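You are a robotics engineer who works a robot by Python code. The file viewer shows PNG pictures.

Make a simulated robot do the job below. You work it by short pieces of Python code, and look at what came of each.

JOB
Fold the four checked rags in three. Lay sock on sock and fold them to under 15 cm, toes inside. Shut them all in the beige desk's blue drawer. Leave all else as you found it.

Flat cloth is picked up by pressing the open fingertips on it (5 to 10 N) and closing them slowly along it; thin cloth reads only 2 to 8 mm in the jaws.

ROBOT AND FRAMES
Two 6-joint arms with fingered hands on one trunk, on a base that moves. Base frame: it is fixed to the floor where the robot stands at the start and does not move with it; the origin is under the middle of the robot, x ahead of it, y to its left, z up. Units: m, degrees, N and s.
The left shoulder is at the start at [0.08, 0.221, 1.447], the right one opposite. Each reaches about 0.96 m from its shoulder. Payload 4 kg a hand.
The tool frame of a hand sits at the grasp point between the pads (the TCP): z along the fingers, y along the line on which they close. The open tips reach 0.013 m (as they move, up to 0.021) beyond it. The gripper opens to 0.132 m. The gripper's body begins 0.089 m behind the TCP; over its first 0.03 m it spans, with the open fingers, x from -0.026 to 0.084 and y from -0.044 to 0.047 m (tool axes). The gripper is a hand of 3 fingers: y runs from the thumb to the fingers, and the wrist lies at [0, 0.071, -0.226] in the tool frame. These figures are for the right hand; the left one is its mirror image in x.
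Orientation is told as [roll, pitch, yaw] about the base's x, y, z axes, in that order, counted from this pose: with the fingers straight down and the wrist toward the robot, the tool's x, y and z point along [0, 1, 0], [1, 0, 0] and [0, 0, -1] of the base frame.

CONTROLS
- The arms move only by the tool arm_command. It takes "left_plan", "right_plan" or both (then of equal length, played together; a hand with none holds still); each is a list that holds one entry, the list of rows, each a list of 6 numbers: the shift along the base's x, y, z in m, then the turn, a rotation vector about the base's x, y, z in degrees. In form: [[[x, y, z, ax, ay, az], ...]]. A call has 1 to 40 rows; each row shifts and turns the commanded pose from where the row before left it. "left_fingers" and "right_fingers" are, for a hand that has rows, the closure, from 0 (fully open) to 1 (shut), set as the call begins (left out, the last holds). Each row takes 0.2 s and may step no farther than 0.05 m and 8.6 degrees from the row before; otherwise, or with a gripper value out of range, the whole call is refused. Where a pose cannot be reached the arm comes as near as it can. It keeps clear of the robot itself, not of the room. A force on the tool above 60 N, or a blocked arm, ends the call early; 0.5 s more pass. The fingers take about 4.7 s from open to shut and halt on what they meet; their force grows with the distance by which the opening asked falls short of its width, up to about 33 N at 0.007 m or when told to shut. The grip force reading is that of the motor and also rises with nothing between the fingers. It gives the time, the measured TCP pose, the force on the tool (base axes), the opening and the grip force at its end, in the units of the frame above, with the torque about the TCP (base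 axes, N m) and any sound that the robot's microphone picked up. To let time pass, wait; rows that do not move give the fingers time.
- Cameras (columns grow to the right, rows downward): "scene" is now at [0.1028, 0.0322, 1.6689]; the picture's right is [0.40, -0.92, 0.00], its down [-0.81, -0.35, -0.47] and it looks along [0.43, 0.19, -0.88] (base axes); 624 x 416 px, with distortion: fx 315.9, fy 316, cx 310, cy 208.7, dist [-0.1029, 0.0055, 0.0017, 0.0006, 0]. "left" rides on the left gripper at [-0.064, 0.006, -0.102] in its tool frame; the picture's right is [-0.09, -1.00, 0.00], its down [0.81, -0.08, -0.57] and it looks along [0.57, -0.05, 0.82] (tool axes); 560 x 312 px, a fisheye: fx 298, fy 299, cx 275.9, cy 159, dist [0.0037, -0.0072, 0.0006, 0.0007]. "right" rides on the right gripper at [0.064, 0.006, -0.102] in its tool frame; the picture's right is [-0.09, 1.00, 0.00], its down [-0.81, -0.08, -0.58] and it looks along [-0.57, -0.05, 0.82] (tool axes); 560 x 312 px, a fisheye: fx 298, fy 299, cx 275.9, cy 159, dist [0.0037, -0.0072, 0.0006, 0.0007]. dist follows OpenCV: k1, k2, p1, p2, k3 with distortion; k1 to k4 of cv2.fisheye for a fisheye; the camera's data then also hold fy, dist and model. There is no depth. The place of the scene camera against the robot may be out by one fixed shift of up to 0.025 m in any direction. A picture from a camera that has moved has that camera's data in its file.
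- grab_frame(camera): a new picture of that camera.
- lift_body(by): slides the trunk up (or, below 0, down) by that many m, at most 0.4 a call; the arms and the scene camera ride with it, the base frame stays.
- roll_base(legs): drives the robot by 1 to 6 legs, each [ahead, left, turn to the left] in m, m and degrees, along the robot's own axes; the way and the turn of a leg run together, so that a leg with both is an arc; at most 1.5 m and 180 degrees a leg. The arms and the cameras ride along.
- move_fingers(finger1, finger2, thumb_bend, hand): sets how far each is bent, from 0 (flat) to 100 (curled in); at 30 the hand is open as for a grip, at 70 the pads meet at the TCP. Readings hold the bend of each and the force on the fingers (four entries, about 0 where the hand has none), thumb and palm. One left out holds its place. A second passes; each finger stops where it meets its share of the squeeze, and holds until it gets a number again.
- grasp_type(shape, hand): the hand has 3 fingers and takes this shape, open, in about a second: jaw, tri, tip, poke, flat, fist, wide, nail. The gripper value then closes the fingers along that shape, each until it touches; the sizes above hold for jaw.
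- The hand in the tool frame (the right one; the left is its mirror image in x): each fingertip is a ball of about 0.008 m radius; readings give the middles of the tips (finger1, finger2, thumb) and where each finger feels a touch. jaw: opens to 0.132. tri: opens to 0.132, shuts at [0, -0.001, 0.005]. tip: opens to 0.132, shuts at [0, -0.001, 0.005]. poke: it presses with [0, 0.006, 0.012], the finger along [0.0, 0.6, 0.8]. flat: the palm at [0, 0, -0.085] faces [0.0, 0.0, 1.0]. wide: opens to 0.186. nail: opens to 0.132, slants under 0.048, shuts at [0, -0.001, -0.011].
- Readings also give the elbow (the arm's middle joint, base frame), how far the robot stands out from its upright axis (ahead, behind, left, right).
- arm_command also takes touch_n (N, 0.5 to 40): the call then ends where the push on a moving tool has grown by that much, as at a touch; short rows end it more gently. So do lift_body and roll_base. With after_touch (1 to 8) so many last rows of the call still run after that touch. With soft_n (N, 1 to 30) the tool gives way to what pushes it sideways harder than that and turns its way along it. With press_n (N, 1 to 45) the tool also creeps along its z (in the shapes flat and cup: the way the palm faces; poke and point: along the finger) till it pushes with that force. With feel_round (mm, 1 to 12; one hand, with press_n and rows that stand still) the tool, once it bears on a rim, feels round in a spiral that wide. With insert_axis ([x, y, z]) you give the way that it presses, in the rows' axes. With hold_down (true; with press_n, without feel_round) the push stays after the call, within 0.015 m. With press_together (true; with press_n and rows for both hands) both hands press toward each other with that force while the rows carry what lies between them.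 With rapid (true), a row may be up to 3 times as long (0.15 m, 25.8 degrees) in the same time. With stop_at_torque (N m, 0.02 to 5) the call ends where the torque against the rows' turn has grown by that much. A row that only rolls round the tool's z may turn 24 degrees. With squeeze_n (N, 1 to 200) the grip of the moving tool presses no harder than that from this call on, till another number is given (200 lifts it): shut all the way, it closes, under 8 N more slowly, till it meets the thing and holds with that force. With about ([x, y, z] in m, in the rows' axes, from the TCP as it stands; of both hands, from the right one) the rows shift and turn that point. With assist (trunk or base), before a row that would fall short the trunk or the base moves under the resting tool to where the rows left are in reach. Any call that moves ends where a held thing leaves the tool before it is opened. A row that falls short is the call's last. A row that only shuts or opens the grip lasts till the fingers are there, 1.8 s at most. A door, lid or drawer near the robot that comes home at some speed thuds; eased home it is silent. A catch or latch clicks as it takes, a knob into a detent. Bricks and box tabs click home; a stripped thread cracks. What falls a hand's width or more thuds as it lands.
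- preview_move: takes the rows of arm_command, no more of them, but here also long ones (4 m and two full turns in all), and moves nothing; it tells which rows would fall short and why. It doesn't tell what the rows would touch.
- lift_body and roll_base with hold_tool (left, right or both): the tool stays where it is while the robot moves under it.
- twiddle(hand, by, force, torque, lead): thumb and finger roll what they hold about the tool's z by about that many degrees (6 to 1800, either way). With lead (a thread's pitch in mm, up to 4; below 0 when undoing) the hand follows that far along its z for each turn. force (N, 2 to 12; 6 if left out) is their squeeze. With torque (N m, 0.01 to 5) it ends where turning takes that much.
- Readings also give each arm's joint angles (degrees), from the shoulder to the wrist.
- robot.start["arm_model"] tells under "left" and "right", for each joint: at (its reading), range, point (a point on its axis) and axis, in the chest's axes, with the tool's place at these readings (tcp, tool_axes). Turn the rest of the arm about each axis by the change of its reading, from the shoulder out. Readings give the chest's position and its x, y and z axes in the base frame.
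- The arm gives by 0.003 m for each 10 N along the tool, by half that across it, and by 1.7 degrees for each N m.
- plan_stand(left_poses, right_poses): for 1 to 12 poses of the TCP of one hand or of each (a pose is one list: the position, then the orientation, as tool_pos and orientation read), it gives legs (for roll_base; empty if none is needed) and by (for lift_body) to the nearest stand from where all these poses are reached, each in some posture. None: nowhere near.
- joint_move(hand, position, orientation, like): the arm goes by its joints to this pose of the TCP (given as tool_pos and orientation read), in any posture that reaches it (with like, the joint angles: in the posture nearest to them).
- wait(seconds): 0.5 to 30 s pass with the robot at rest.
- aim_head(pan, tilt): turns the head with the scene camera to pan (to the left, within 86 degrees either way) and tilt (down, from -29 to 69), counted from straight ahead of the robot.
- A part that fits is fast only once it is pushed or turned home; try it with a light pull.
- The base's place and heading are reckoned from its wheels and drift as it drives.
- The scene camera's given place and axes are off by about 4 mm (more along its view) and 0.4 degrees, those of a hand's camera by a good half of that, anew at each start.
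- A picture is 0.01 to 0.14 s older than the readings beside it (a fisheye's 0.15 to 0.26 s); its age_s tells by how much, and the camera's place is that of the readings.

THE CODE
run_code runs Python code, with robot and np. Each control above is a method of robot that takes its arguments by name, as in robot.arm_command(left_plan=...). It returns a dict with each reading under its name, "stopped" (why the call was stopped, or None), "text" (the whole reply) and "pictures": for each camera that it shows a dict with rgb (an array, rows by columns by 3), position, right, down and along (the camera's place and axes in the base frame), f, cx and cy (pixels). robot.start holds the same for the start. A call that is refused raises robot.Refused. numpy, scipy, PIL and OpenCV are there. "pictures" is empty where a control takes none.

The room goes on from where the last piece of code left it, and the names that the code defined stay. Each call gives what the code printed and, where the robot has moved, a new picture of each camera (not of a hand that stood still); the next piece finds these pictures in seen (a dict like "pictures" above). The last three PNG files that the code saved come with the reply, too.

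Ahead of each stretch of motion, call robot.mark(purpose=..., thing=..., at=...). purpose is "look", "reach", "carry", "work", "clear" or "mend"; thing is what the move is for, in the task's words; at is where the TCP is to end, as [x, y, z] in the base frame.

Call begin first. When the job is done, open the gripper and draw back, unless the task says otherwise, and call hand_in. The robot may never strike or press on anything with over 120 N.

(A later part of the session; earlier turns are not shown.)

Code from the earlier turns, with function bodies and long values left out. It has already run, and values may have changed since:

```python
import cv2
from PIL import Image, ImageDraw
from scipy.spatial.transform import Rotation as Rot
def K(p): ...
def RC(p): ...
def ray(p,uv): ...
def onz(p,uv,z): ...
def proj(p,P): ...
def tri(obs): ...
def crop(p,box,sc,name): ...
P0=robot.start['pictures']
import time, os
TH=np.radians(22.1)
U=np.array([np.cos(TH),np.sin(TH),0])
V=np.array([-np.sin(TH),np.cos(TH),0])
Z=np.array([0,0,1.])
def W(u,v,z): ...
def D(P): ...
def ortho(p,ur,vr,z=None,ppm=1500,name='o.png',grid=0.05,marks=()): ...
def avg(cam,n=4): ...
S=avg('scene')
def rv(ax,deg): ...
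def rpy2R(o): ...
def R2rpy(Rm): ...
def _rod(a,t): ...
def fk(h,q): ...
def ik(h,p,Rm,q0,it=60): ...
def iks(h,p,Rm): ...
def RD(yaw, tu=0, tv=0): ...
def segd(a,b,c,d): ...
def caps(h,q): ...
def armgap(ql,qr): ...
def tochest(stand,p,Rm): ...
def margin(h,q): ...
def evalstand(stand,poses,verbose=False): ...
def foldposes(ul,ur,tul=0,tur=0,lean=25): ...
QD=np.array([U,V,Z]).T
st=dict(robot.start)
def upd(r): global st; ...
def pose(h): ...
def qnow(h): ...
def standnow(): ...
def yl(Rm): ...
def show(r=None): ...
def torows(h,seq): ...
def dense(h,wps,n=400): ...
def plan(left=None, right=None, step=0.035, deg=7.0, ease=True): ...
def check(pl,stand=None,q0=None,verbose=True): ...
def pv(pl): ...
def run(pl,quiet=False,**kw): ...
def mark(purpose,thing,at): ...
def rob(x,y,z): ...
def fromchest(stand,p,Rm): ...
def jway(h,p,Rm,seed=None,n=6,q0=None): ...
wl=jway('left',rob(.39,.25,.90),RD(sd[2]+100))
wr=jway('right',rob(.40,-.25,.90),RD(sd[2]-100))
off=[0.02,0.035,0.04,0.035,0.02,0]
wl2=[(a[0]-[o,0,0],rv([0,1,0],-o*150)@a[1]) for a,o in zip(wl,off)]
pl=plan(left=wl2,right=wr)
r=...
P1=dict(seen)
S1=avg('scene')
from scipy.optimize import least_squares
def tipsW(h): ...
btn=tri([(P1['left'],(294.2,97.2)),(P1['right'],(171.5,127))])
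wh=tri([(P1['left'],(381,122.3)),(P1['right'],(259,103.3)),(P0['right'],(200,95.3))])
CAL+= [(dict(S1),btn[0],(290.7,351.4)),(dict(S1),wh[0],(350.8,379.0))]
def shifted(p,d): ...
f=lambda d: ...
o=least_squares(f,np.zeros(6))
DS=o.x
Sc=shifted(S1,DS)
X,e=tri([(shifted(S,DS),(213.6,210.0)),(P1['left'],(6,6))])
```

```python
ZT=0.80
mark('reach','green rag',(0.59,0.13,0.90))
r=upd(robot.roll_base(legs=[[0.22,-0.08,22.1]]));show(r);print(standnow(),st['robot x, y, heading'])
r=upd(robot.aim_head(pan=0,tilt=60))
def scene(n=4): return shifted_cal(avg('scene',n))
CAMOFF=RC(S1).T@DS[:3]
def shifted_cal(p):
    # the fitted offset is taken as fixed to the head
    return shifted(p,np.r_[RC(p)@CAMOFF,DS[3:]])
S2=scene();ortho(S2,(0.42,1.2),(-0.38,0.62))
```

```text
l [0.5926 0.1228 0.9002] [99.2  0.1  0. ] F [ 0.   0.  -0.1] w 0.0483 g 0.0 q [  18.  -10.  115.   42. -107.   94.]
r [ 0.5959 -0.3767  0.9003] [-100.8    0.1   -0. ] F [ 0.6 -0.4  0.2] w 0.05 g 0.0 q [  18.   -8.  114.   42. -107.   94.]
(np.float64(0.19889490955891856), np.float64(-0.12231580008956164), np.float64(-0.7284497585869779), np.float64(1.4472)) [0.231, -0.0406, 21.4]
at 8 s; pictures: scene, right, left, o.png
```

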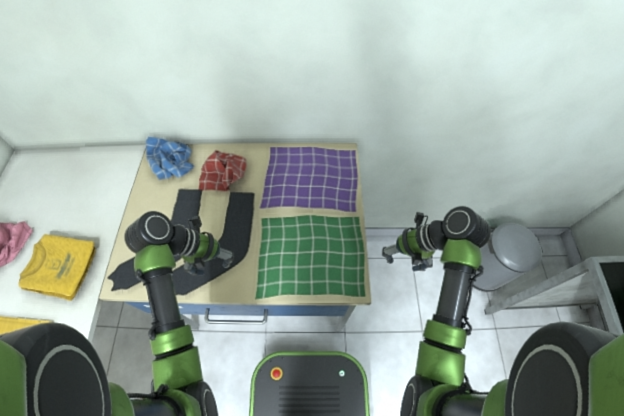

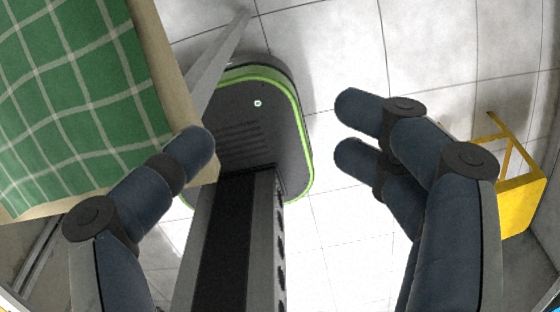

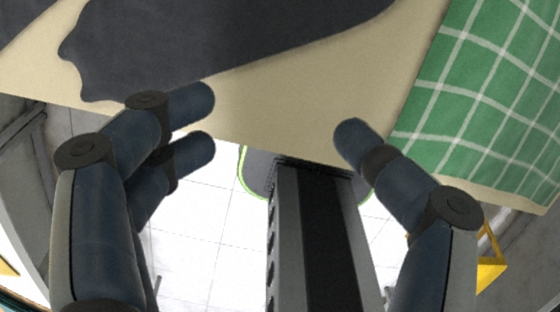

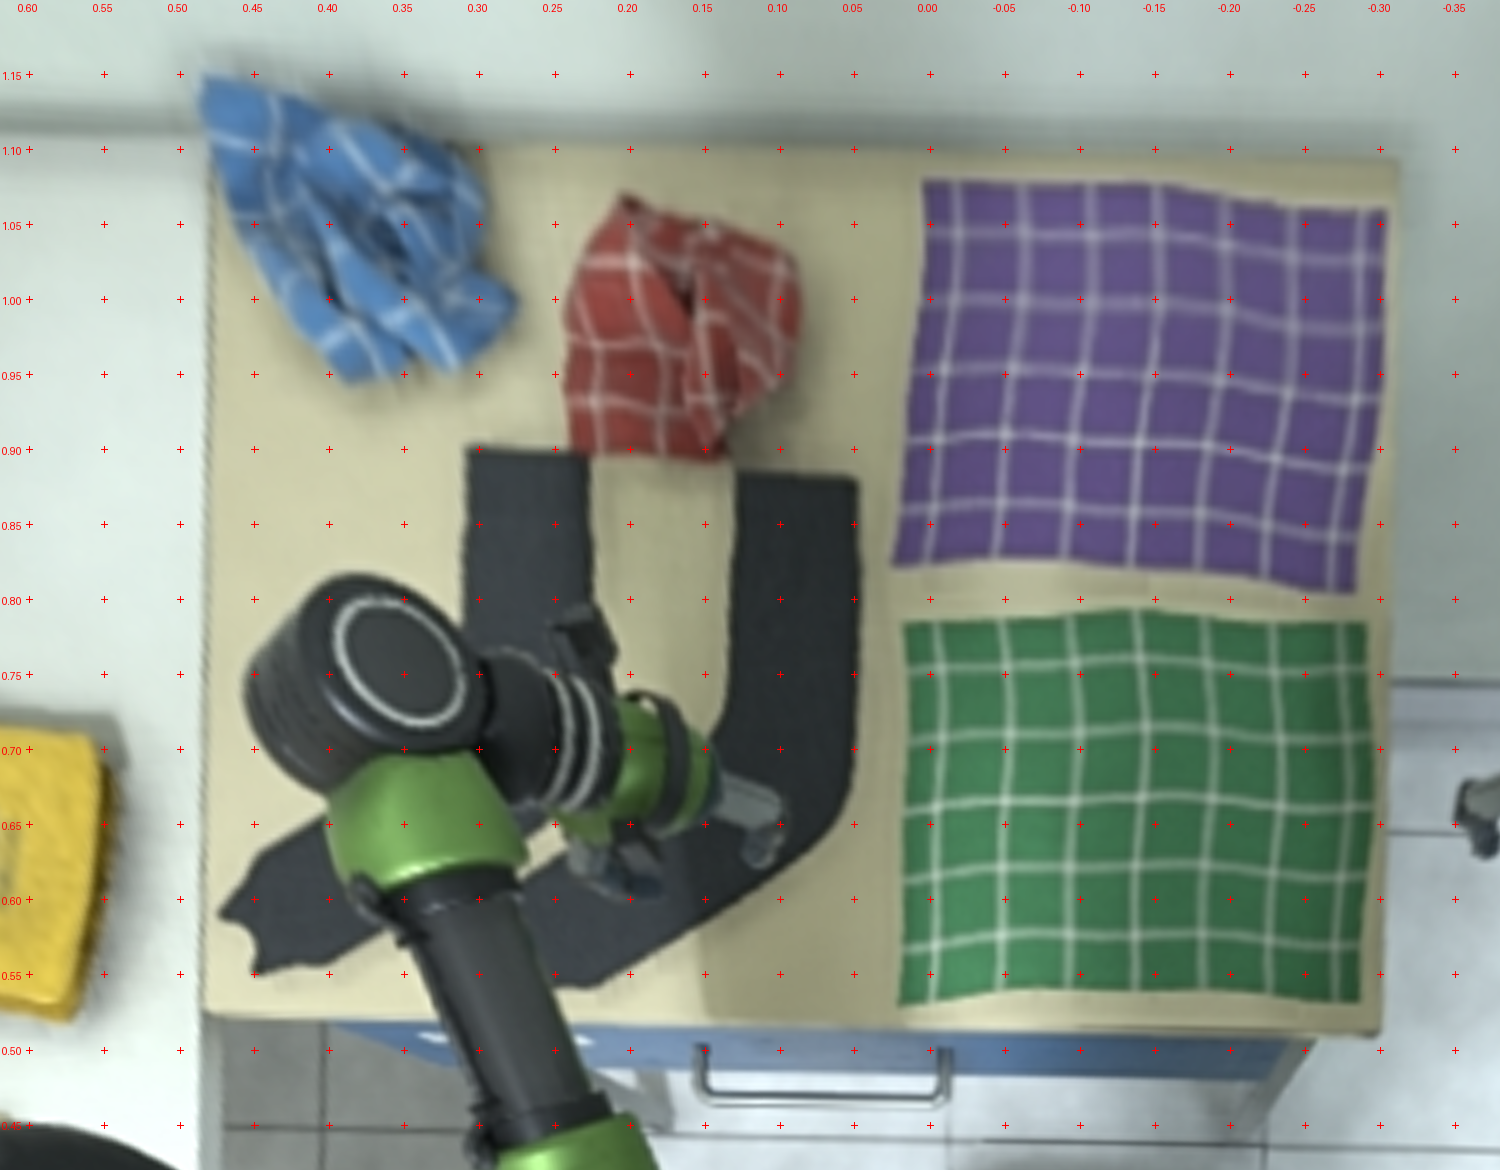

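```python
P2=dict(seen)
OD=np.zeros(3)
def setframe(th,od):
    global TH,U,V,QD,OD
    TH=np.radians(th);U=np.array([np.cos(TH),np.sin(TH),0]);V=np.array([-np.sin(TH),np.cos(TH),0]);QD=np.array([U,V,Z]).T;OD=np.array(od,float)
def W(*a):
    P=np.array(a[0] if len(a)==1 else a,float);return P@QD.T+OD
def D(P): return (np.array(P,float)-OD)@QD
def pose(h): return D(st[h+'_tool_pos']),QD.T@rpy2R(st[h+'_orientation'])
def standnow():
    c=D(st['chest position']);a=QD.T@np.array(st['chest axes'][0])
    return (float(c[0]),float(c[1]),float(np.degrees(np.arctan2(a[1],a[0]))),float(c[2]))
def mark(purpose,thing,at): robot.mark(purpose=purpose,thing=thing,at=[float(x) for x in W(at)])
def ortho(p,ur,vr,z=None,ppm=1500,name='o.png',grid=0.05,marks=(),gain=1):
    z=ZT if z is None else z
    h=int((ur[1]-ur[0])*ppm);w=int((vr[1]-vr[0])*ppm)
    uu,vv=np.meshgrid(ur[1]-np.arange(h)/ppm,vr[1]-np.arange(w)/ppm,indexing='ij')
    P=uu[...,None]*U+vv[...,None]*V+z*Z+OD
    px=proj(p,P.reshape(-1,3)).reshape(h,w,2).astype(np.float32)
    a=cv2.remap(np.ascontiguousarray(p['rgb']),px[...,0],px[...,1],cv2.INTER_CUBIC)
    b=a if gain==1 else (255*(a/255.)**(1/gain)).astype(np.uint8)
    im=Image.fromarray(b);d=ImageDraw.Draw(im)
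    if grid:
        us=np.arange(np.ceil(ur[0]/grid),ur[1]/grid)*grid; vs=np.arange(np.ceil(vr[0]/grid),vr[1]/grid)*grid
        for u in us:
            y=(ur[1]-u)*ppm; d.text((2,y-5),'%.2f'%u,fill=(255,0,0))
            for v in vs:
                x=(vr[1]-v)*ppm; d.line([(x-3,y),(x+3,y)],fill=(255,0,0)); d.line([(x,y-3),(x,y+3)],fill=(255,0,0))
        for v in vs: d.text(((vr[1]-v)*ppm-12,2),'%.2f'%v,fill=(255,0,0))
    for m in marks:
        x=(vr[1]-m[1])*ppm;y=(ur[1]-m[0])*ppm; d.ellipse([x-5,y-5,x+5,y+5],outline=(255,255,0),width=2)
    if name: im.save(name)
    return im
def hcat(ims,name):
    ims=[Image.fromarray(i) if isinstance(i,np.ndarray) else i for i in ims]
    o=Image.new('RGB',(sum(i.width for i in ims),max(i.height for i in ims)));x=0
    for i in ims: o.paste(i,(x,0));x+=i.width
    o.save(name)
hcat([ortho(p,(0.48,0.72),(-0.34,0.1),name=None,ppm=1400) for p in(P2['left'],S2,P2['right'])],'o.png')
crop(S2,(170,230,450,290),5,'s.png')
for h in('left','right'): print(proj(S2,tipsW(h)))
```

```text
[[200.0978 262.9503]
 [200.4951 271.9989]
 [225.4627 263.5474]]
[[413.8692 259.0672]
 [413.8794 267.8067]
 [389.6666 259.3748]]
at 8 s; pictures: o.png, s.png
```

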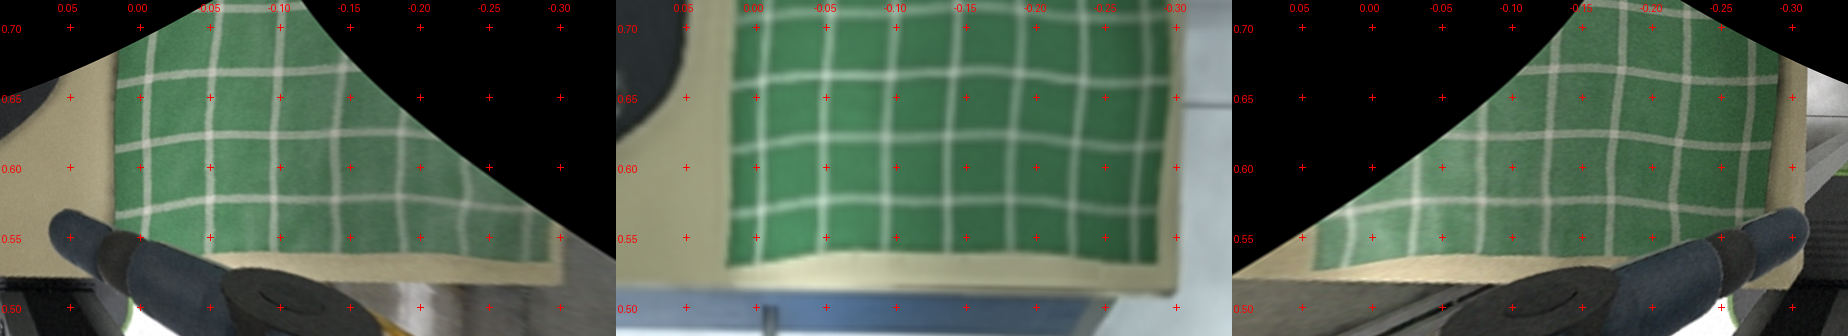

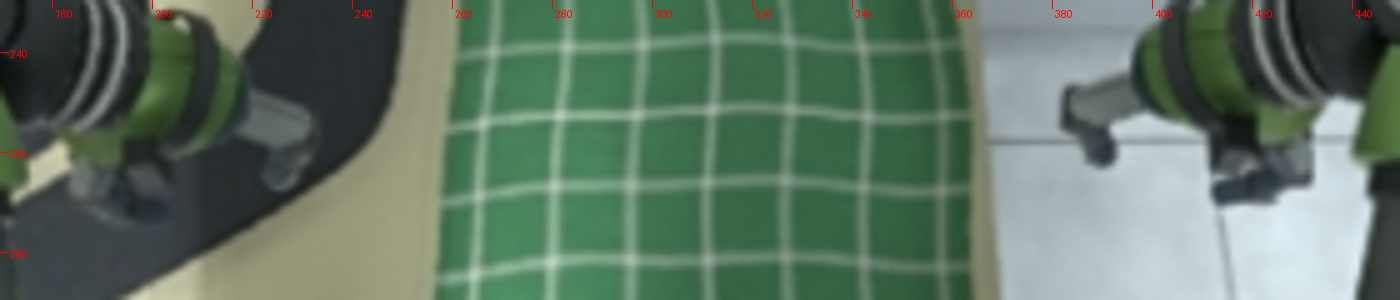

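```python
c=W(0.515,-0.303,0);setframe(21.4,[0,0,0]);setframe(21.4,c-W(0.52,-0.30,0));print(OD,standnow())
L2=avg('left',4);R2=avg('right',4)
hcat([ortho(L2,(0.5,0.7),(0.05,0.36),z=0.803,name=None,ppm=3500,gain=1.6)],'a.png')
crop(S2,(135,125,265,200),11,'s.png')
ortho(S2,(0.48,1.13),(-0.34,0.1),z=0.803,ppm=1700)
```

```text
[-0.0025  0.0026  0.    ] (0.2026220071590731, -0.1233333187094279, -0.02844975858697379, 1.4472)
at 8 s; pictures: a.png, s.png, o.png
```

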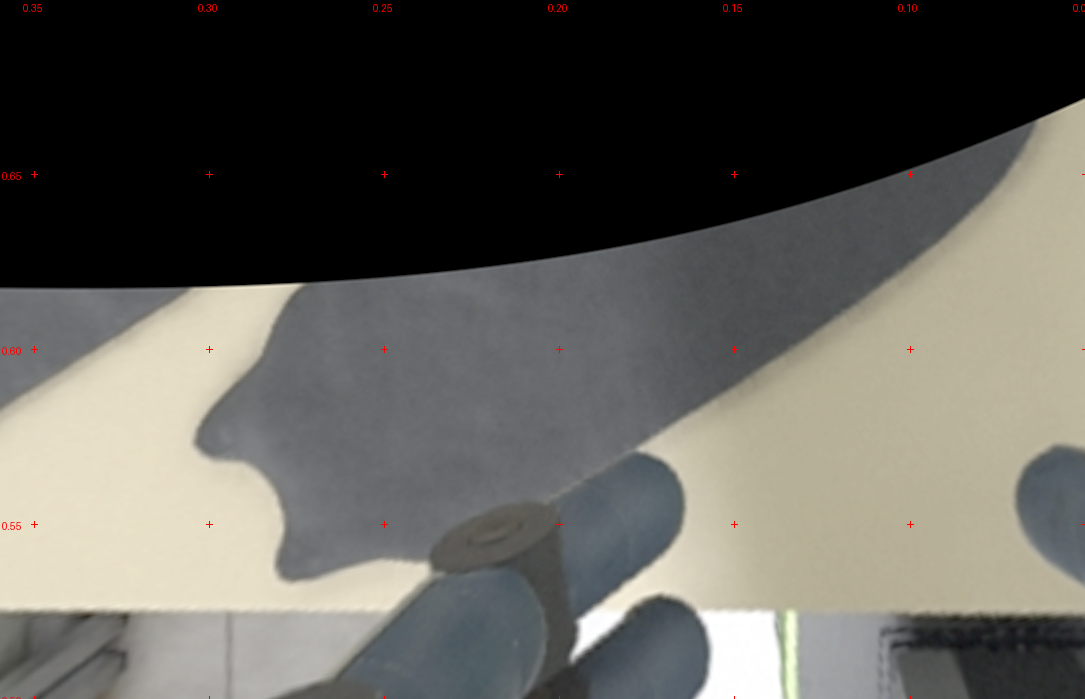

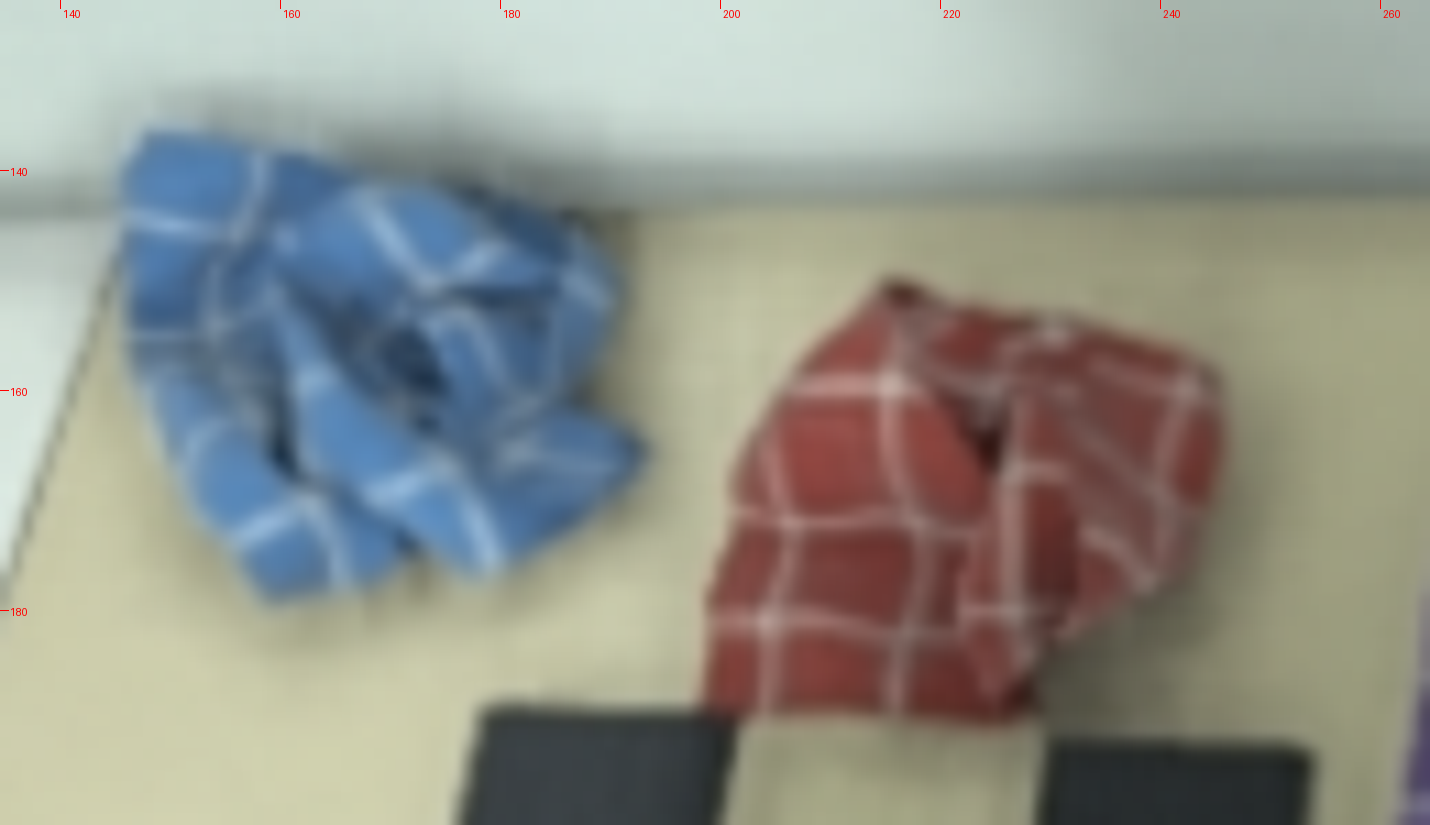

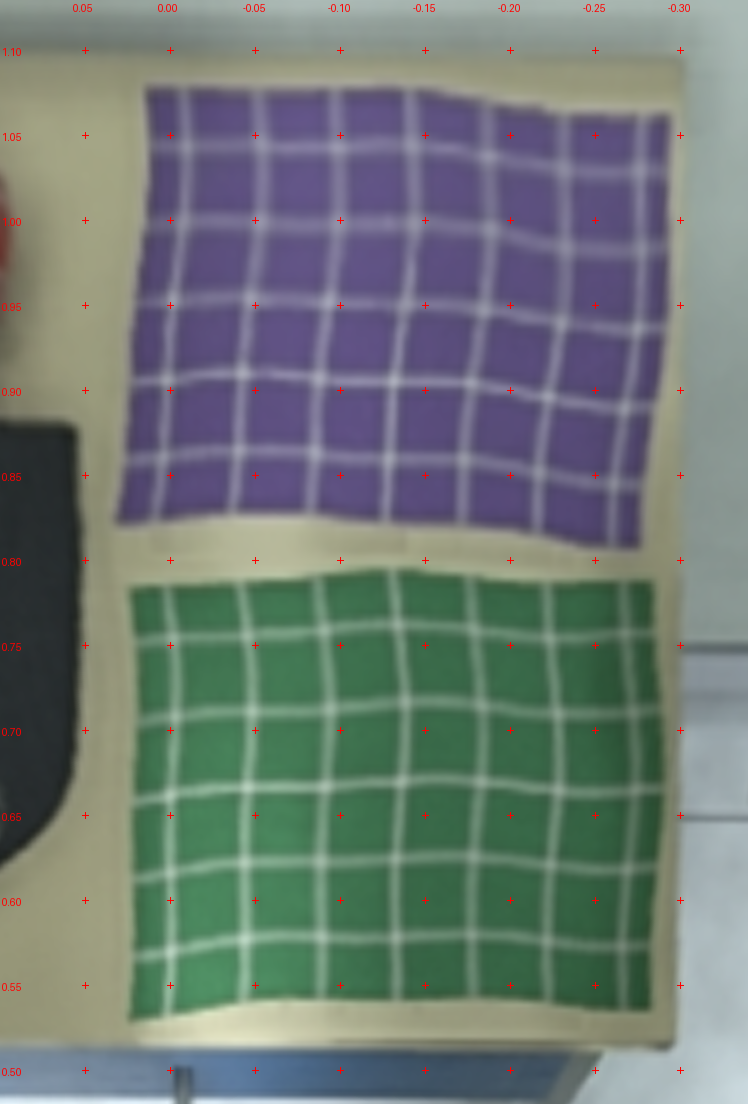

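```python
pl=plan(left=[((0.578,0.03,0.87),RD(93)),((0.572,-0.014,0.832),RD(90))],right=[((0.72,-0.13,0.885),RD(-93)),((0.746,-0.014,0.832),RD(-90))])
q,e,g=check(pl);r=pv(pl)
if 'every row' in r['text']:
    mark('reach','green rag, left edge',(0.572,-0.014,0.816));r=run(pl)
```

```text
rows 13 {'left': {'margin': 8, 'err': 0.0001, 'jump': 2, 'q': [-8.0, -13.0, 107.0, 40.0, -88.0, 98.0]}, 'right': {'margin': 10, 'err': 0.0, 'jump': 9, 'q': [-29.0, 25.0, 60.0, 37.0, -68.0, 110.0]}} gap 0.044 max u 0.832
every row is in reach
left fingertips at the last pose, as now bent (base frame): [[0.533, 0.233, 0.828], [0.511, 0.224, 0.828], [0.547, 0.166, 0.828]]
right fingertips at the last pose, as now bent (base frame): [[0.719, 0.236, 0.827], [0.697, 0.227, 0.827], [0.684, 0.293, 0.828]]
l [ 0.5717 -0.0137  0.8319] [89.9  0.2  0.1] F [0.  0.3 0.4] w 0.0483 g 0.1 q [ -8. -14. 107.  40. -88.  99.]
r [ 0.7457 -0.0132  0.8315] [-89.9   0.2   0.2] F [ 0.  -0.4  0.2] w 0.05 g 0.0 q [-29.  25.  60.  37. -68. 110.]
at 12 s; pictures: scene, right, left
```

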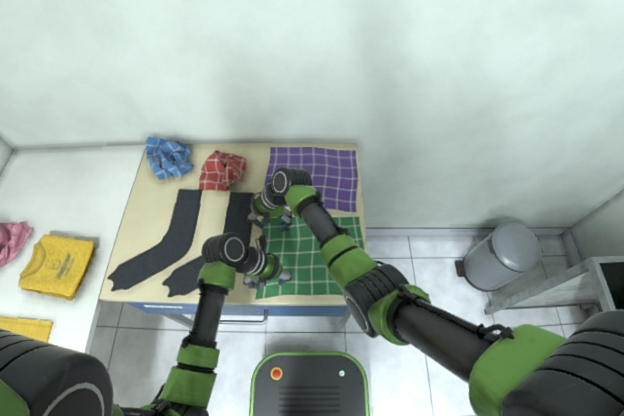

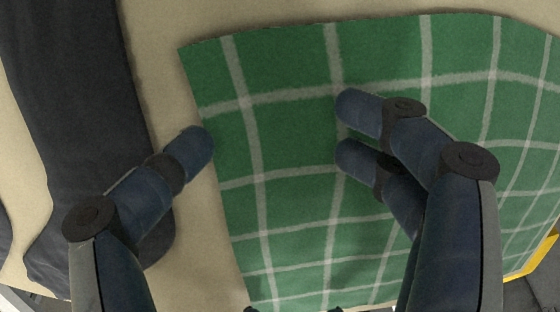

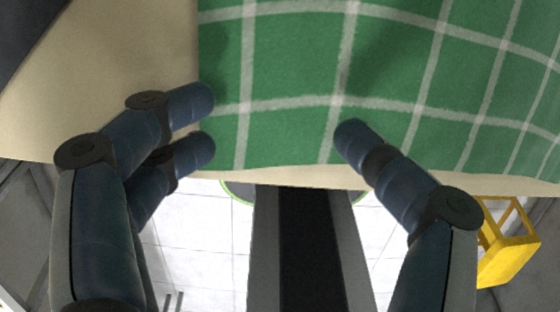

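```python
def tips(h): return D(tipsW(h))
def handviews(half=(0.09,0.11),z=None,name='o.png',hs=('left','right'),ppm=3500,src=None):
    ims=[]
    for h in hs:
        p,_=pose(h);c=(src or seen).get(h) or avg(h,1)
        ims.append(ortho(c,(p[0]-half[0],p[0]+half[0]),(p[1]-half[1],p[1]+half[1]),z=z or ZT+0.003,name=None,ppm=ppm,marks=tips(h),grid=0.02,gain=1.3))
    hcat(ims,name)
handviews()
P3=dict(seen)
print(tri([(P3['left'],(246,106.5)),(P2['left'],(423.5,137))]))
print(D(tri([(P3['right'],(178,48)),(S2,(261.6,217.8))])[0]))
```

```text
(array([0.5358, 0.2142, 0.8147]), [0.0001, 0.0001])
[0.7839 0.0242 0.8071]
at 12 s; pictures: o.png
```

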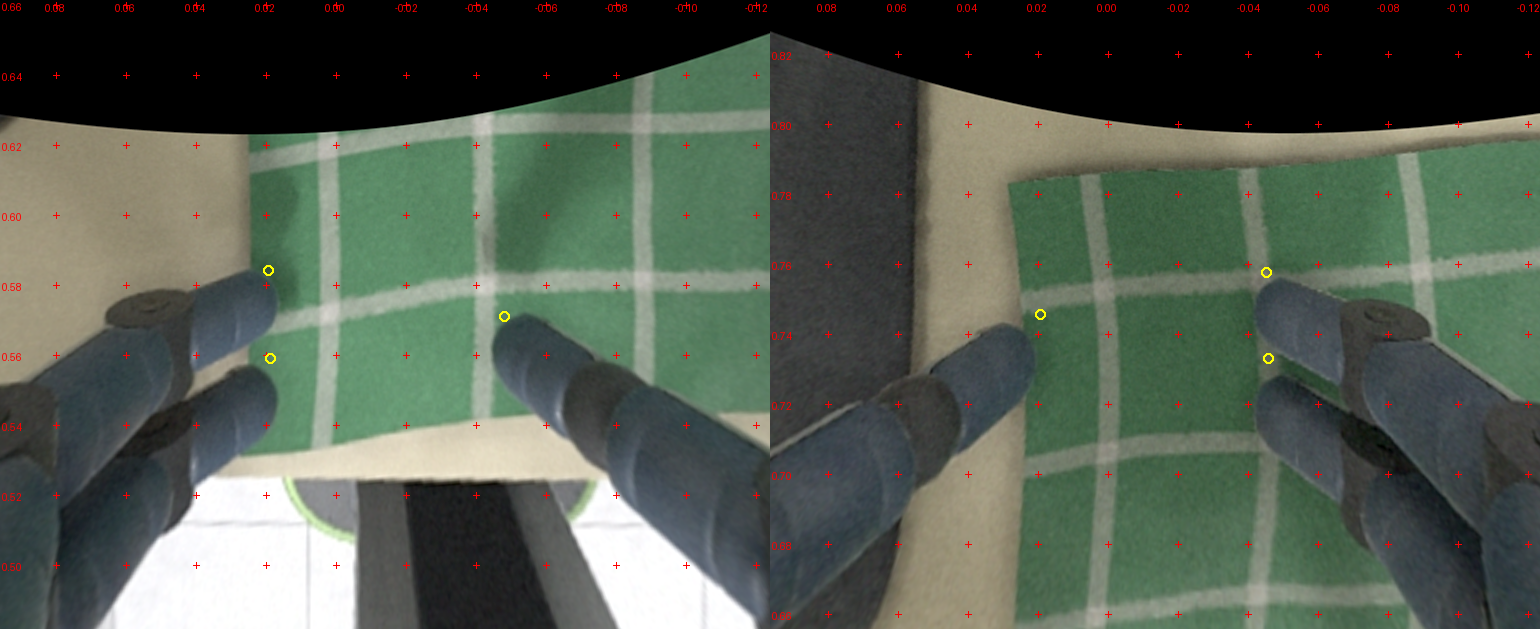

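```python
def still(n): return [[[0,0,0,0,0,0]]*n]
def fing(h): print(h[0],'tips',np.array(st[h+'_fingertips']).round(4).tolist(),'ff',st[h+'_finger forces'],'bend',st[h+'_bend'])
mark('reach','green rag, left edge',(0.572,-0.014,0.814))
r=upd(robot.arm_command(left_plan=still(9),right_plan=still(9),press_n=7));show(r);fing('left');fing('right');print(r['text'][:600])
```

```text
l [ 0.5713 -0.0142  0.8149] [90.   0.1 -0.2] F [-2.3  0.2 11.1] w 0.0487 g 0.0 q [ -8. -13. 104.  39. -86.  97.]
r [ 0.7451 -0.0137  0.815 ] [-89.8   0.   -0.2] F [-0.9 -0.7  6.5] w 0.0493 g 0.0 q [-29.  26.  56.  38. -65. 108.]
l tips [[-0.0127, 0.0332, 0.0044], [0.0125, 0.0327, 0.005], [0.0003, -0.0341, 0.0044]] ff [0.1, 0.0, 0.1, 0.0, 2.4, 0.0] bend [55.0, 55.0, 56.0]
r tips [[0.0113, 0.0329, 0.0051], [-0.0124, 0.0331, 0.0049], [0.0, -0.033, 0.0045]] ff [0.0, 0.0, 0.0, 0.0, 0.0, 0.1] bend [55.0, 55.0, 55.0]
clock: 14.2
left_tool_pos: [0.5346, 0.1978, 0.8149]
left_orientation: [0.1, -0.2, 111.4]
left_wrist_force: [-2.2, -0.6, 11.1]
left_mean force: [-0.39, -0.03, 2.4]
left_moment: [0.22, 0.1, 0.02]
left_grip_width: 0.0487
left_finger_force: 0.0
left_shape: jaw
left_bend: [55.0, 55.0, 56.0]
left_finger forces: [0.1, 0.0, 0.1, 0.0, 2.4, 0.0]
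left_fingertips: [[-0.0127, 0.0332, 0.0044], [0.0125, 0.0327, 0.005], [0.0003, -0.0341, 0.0044]]
left_touch: [-, -, [0.0001, -0.0367, 0.0151]]
left_joint angles: [-8.2, -13.3, 0.0, 104.2, 39.4, -85.5, 97.0]
left_elbow: [0.176, 0.185, 1.074]
right_tool_pos: [0.69
at 14 s; pictures: scene, right, left
```

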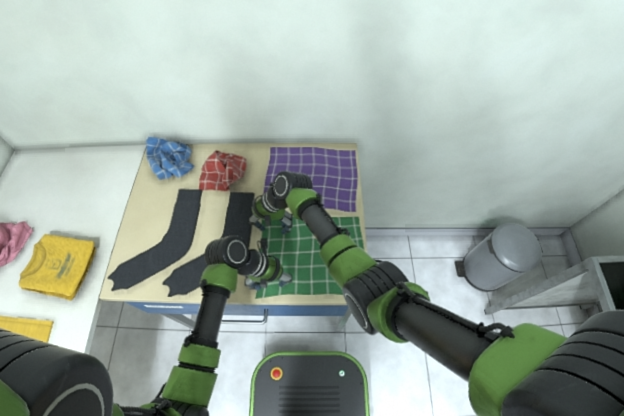

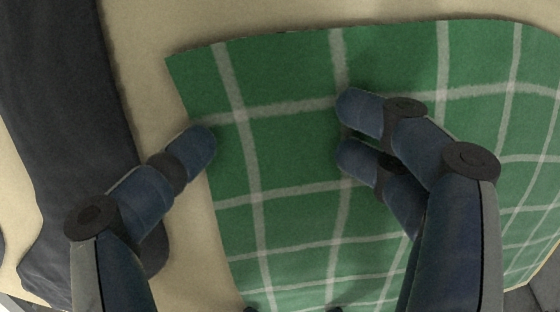

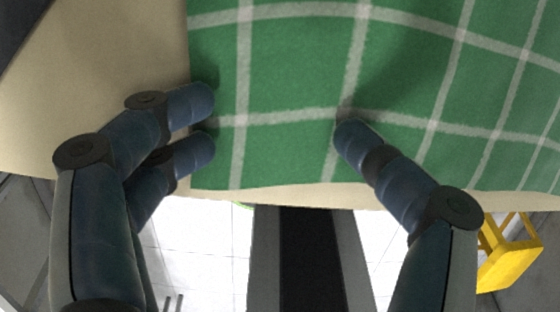

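```python
mark('work','green rag, pinch the left edge',(0.572,-0.014,0.814))
r=upd(robot.arm_command(left_plan=still(12),right_plan=still(12),press_n=7,left_fingers=1,right_fingers=1));show(r);fing('left');fing('right')
def both(name='h.png',sc=1.6,n=1):
    hcat([cv2.resize(avg(h,n)['rgb'],None,fx=sc,fy=sc,interpolation=cv2.INTER_CUBIC) for h in('left','right')],name)
both()
```

```text
l [ 0.5736 -0.0142  0.8149] [90.  -0.1 -0. ] F [4.4 0.3 6.7] w 0.0 g 33.3 q [ -8. -13. 104.  40. -85.  97.]
r [ 0.7445 -0.0137  0.8148] [-89.8   0.2  -0.1] F [-3.7 -1.   7.1] w 0.0 g 33.2 q [-29.  26.  56.  38. -66. 108.]
l tips [[-0.0122, 0.0069, 0.0052], [0.0114, 0.0077, 0.0054], [-0.0006, -0.0027, 0.0042]] ff [0.0, 0.0, 0.0, 0.1, 0.0, 0.0] bend [70.0, 70.0, 70.0]
r tips [[0.0114, 0.0048, 0.0043], [-0.0123, 0.0071, 0.0051], [0.0011, -0.0052, 0.0035]] ff [0.1, 0.0, 0.0, 0.0, 0.0, 0.1] bend [71.0, 71.0, 70.0]
at 21 s; pictures: scene, right, left, h.png
```

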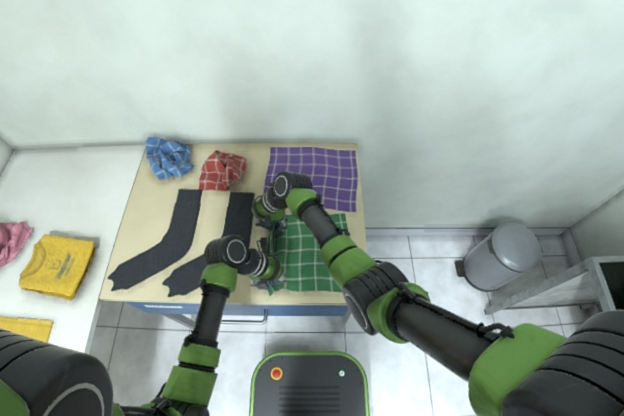

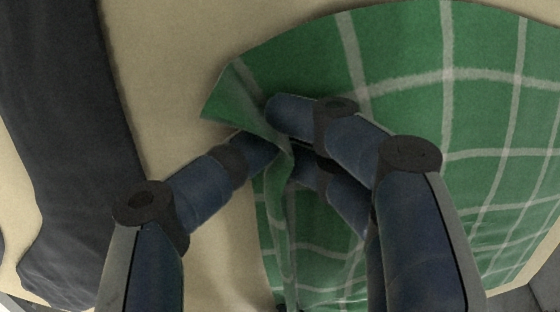

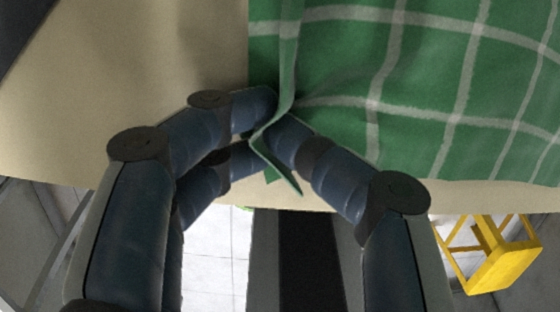

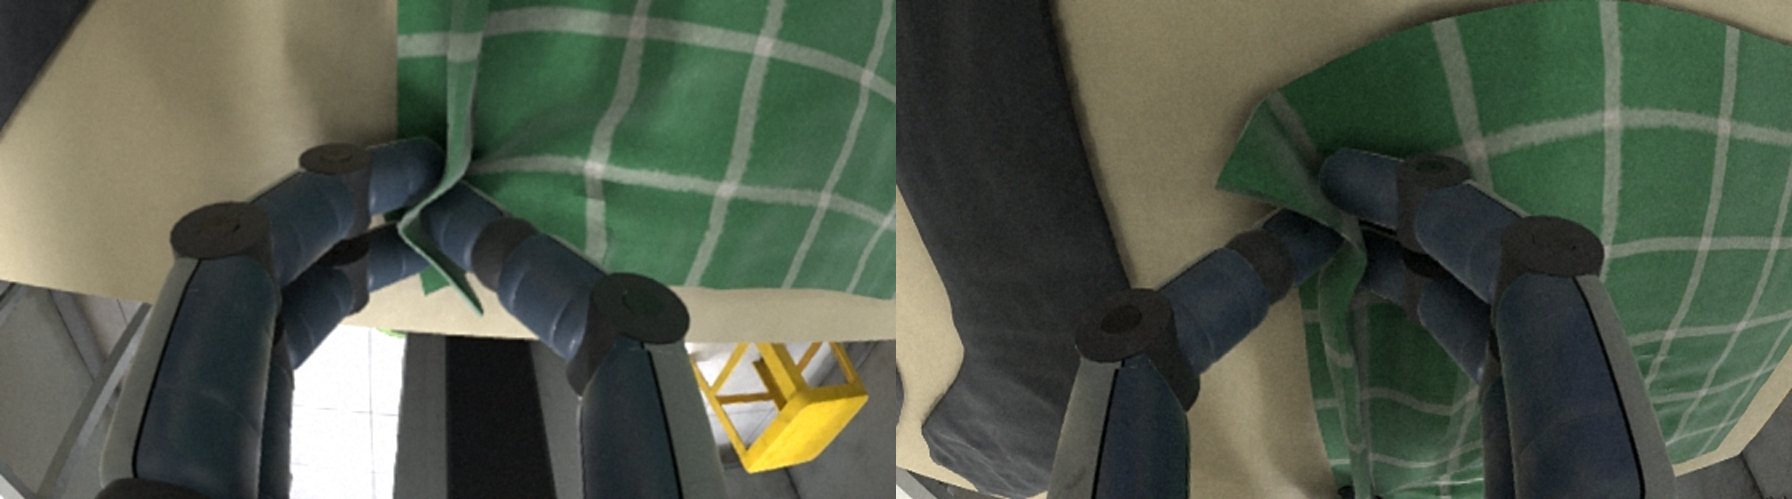

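```python
S3=scene();ortho(S3,(0.48,0.85),(-0.34,0.1),z=0.802,ppm=2000,name='s.png');handviews(half=(0.07,0.14),ppm=2800)
```

```text
at 24 s; pictures: s.png, o.png
```

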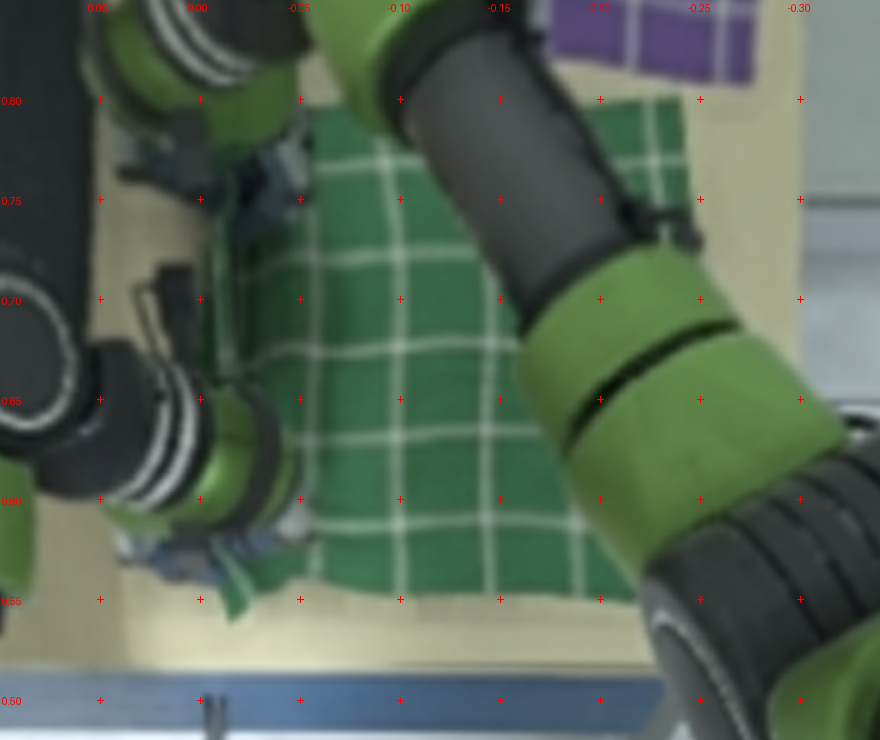

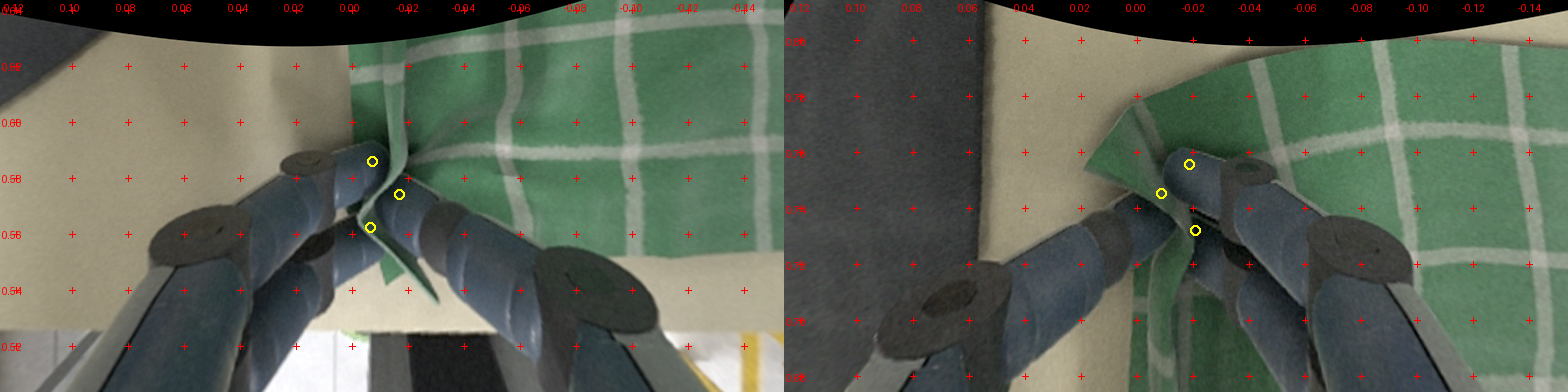

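```python
pl=plan(left=[((0.578,-0.022,0.838),RD(90,0,-3)),((0.580,-0.05,0.853),RD(90,0,-10)),((0.581,-0.08,0.843),RD(90,0,-16)),((0.582,-0.098,0.825),RD(90,0,-20))],
        right=[((0.742,-0.021,0.838),RD(-90,0,-3)),((0.744,-0.047,0.853),RD(-90,0,-10)),((0.746,-0.075,0.843),RD(-90,0,-16)),((0.747,-0.093,0.825),RD(-90,0,-20))],step=0.012)
q,e,g=check(pl);r=pv(pl)
if 'every row' in r['text']:
    mark('work','green rag, first fold',(0.582,-0.098,0.825));r=run(pl);both()
```

```text
rows 11 {'left': {'margin': 27, 'err': 0.0001, 'jump': 4, 'q': [-34.0, -3.0, 97.0, 17.0, -83.0, 124.0]}, 'right': {'margin': 40, 'err': 0.0002, 'jump': 4, 'q': [-13.0, 17.0, 65.0, 61.0, -75.0, 89.0]}} gap 0.033 max u 0.833
every row is in reach
left fingertips at the last pose, as now bent (base frame): [[0.581, 0.135, 0.819], [0.558, 0.126, 0.819], [0.573, 0.121, 0.816]]
right fingertips at the last pose, as now bent (base frame): [[0.74, 0.19, 0.817], [0.718, 0.18, 0.816], [0.725, 0.194, 0.821]]
l [ 0.5794 -0.0987  0.8213] [ 90.1   0.3 -20. ] F [1.9 0.4 0. ] w 0.0 g 33.0 q [-35.  -3.  97.  16. -83. 125.]
r [ 0.7472 -0.0938  0.8235] [-90.1  -0.  -19.9] F [-0.5  0.5  1. ] w 0.0 g 32.5 q [-13.  17.  65.  61. -75.  89.]
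at 27 s; pictures: scene, right, left, h.png
```

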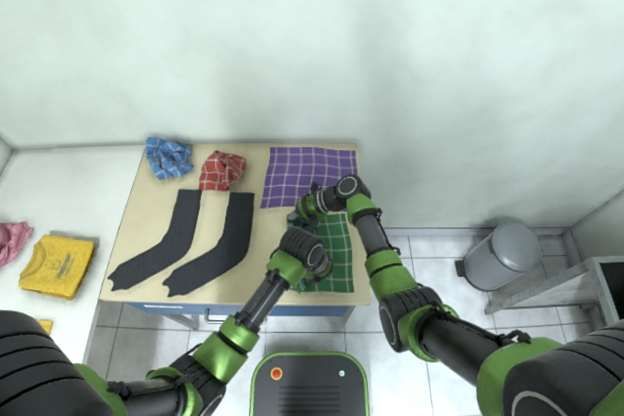

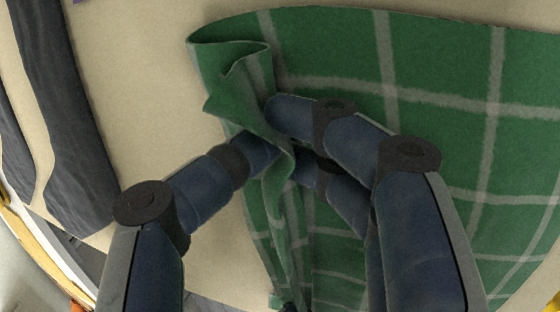

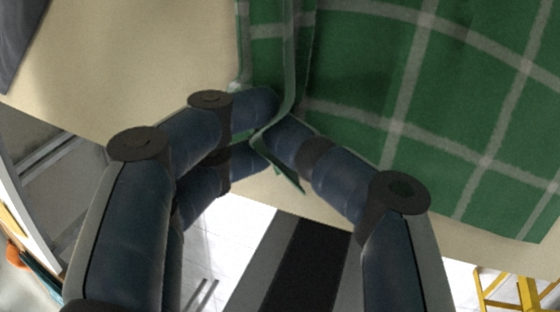

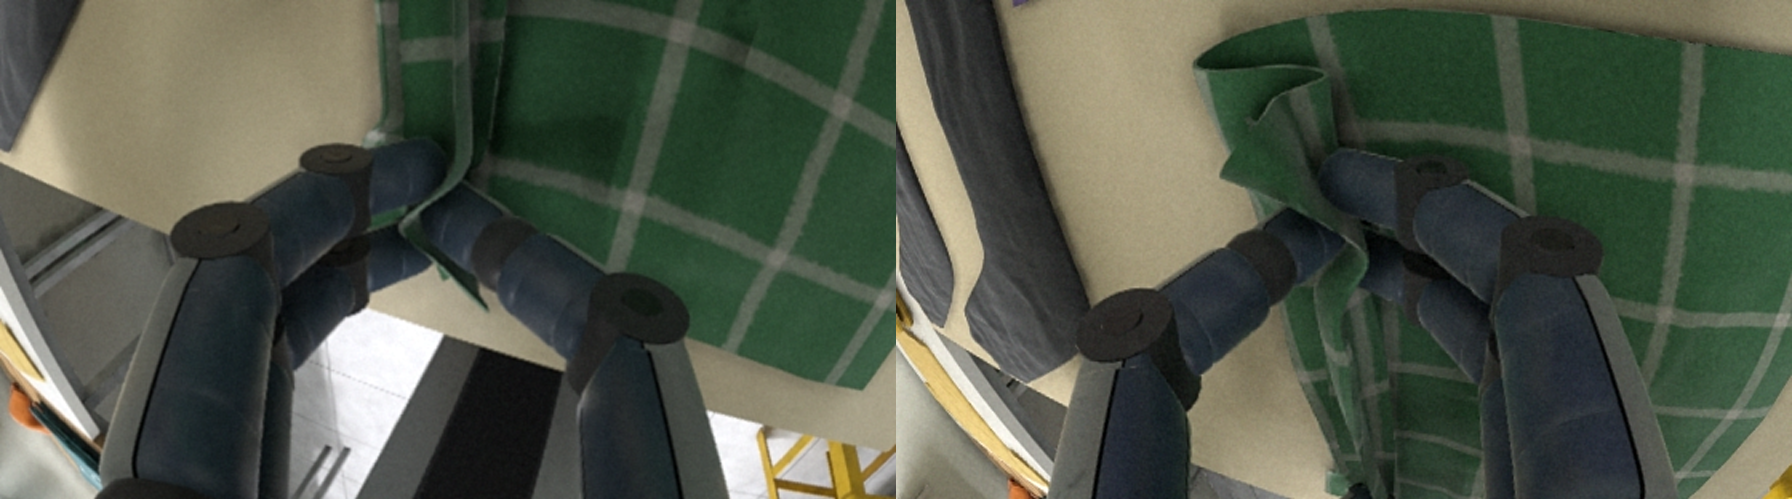

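```python
S3=scene();ortho(S3,(0.48,0.85),(-0.34,0.1),z=0.802,ppm=2000,name='s.png');handviews(half=(0.09,0.16),ppm=2600)
```

```text
at 27 s; pictures: s.png, o.png
```

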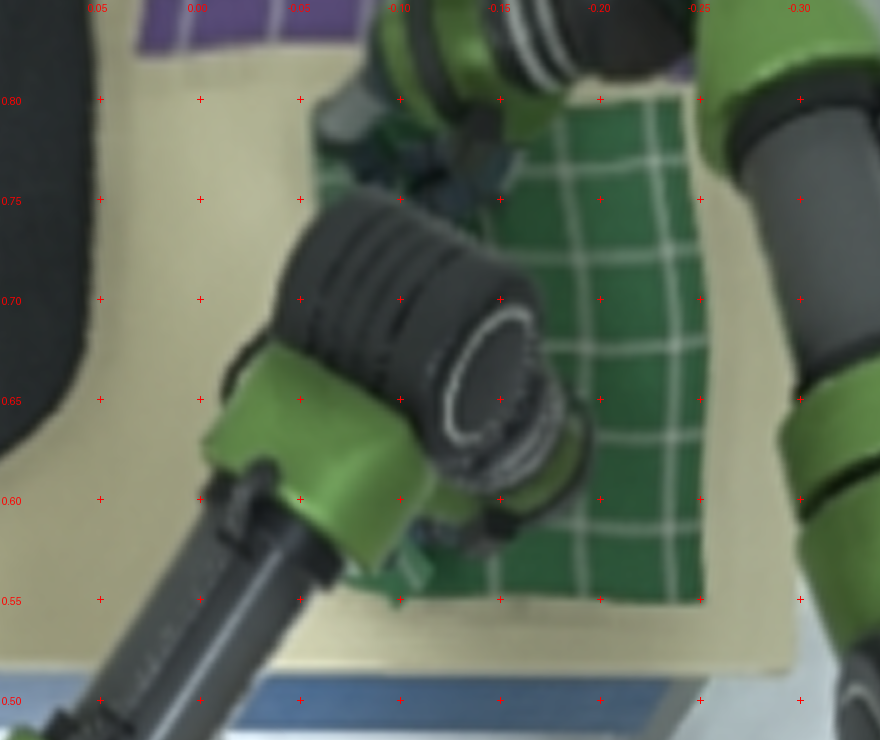

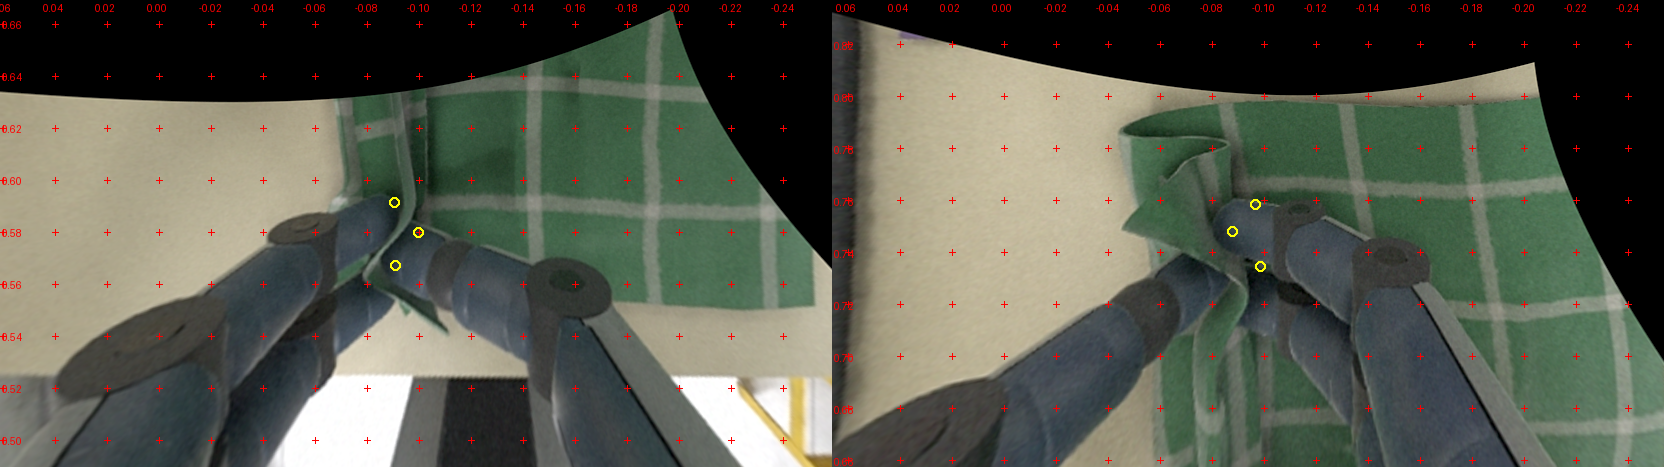

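```python
pl=plan(left=[((0.584,-0.13,0.868),RD(90,0,-17)),((0.588,-0.175,0.892),RD(90,0,-14)),((0.591,-0.225,0.872),RD(90,0,-10)),((0.592,-0.264,0.830),RD(90,0,-5))],
        right=[((0.750,-0.125,0.868),RD(-90,0,-17)),((0.754,-0.169,0.892),RD(-90,0,-14)),((0.757,-0.219,0.872),RD(-90,0,-10)),((0.758,-0.258,0.830),RD(-90,0,-5))],step=0.016)
q,e,g=check(pl);r=pv(pl)
def views(ur=(0.48,0.85),vr=(-0.34,0.1),half=(0.09,0.14)):
    global SS
    SS=scene();ortho(SS,ur,vr,z=0.803,ppm=2000,name='s.png');handviews(half=half,ppm=2800)
if 'every row' in r['text']:
    mark('work','green rag, lay the middle third',(0.592,-0.264,0.83));r=run(pl);views()
```

```text
rows 15 {'left': {'margin': 27, 'err': 0.0002, 'jump': 3, 'q': [-45.0, 9.0, 84.0, 26.0, -68.0, 131.0]}, 'right': {'margin': 24, 'err': 0.0001, 'jump': 3, 'q': [0.0, 15.0, 73.0, 45.0, -89.0, 89.0]}} gap 0.020 max u 0.844
every row is in reach
left fingertips at the last pose, as now bent (base frame): [[0.653, -0.015, 0.826], [0.631, -0.024, 0.825], [0.645, -0.029, 0.826]]
right fingertips at the last pose, as now bent (base frame): [[0.81, 0.04, 0.825], [0.788, 0.029, 0.824], [0.795, 0.045, 0.826]]
l [ 0.5917 -0.2628  0.8302] [89.9 -0.4 -5. ] F [ 0.6 -0.4  0.5] w 0.0 g 32.8 q [-45.   8.  85.  26. -68. 131.]
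r [ 0.7579 -0.257   0.8294] [-90.1  -0.2  -4.9] F [-0.2 -0.   0.4] w 0.0 g 33.4 q [  0.  15.  74.  45. -89.  89.]
at 31 s; pictures: scene, right, left, s.png, o.png
```

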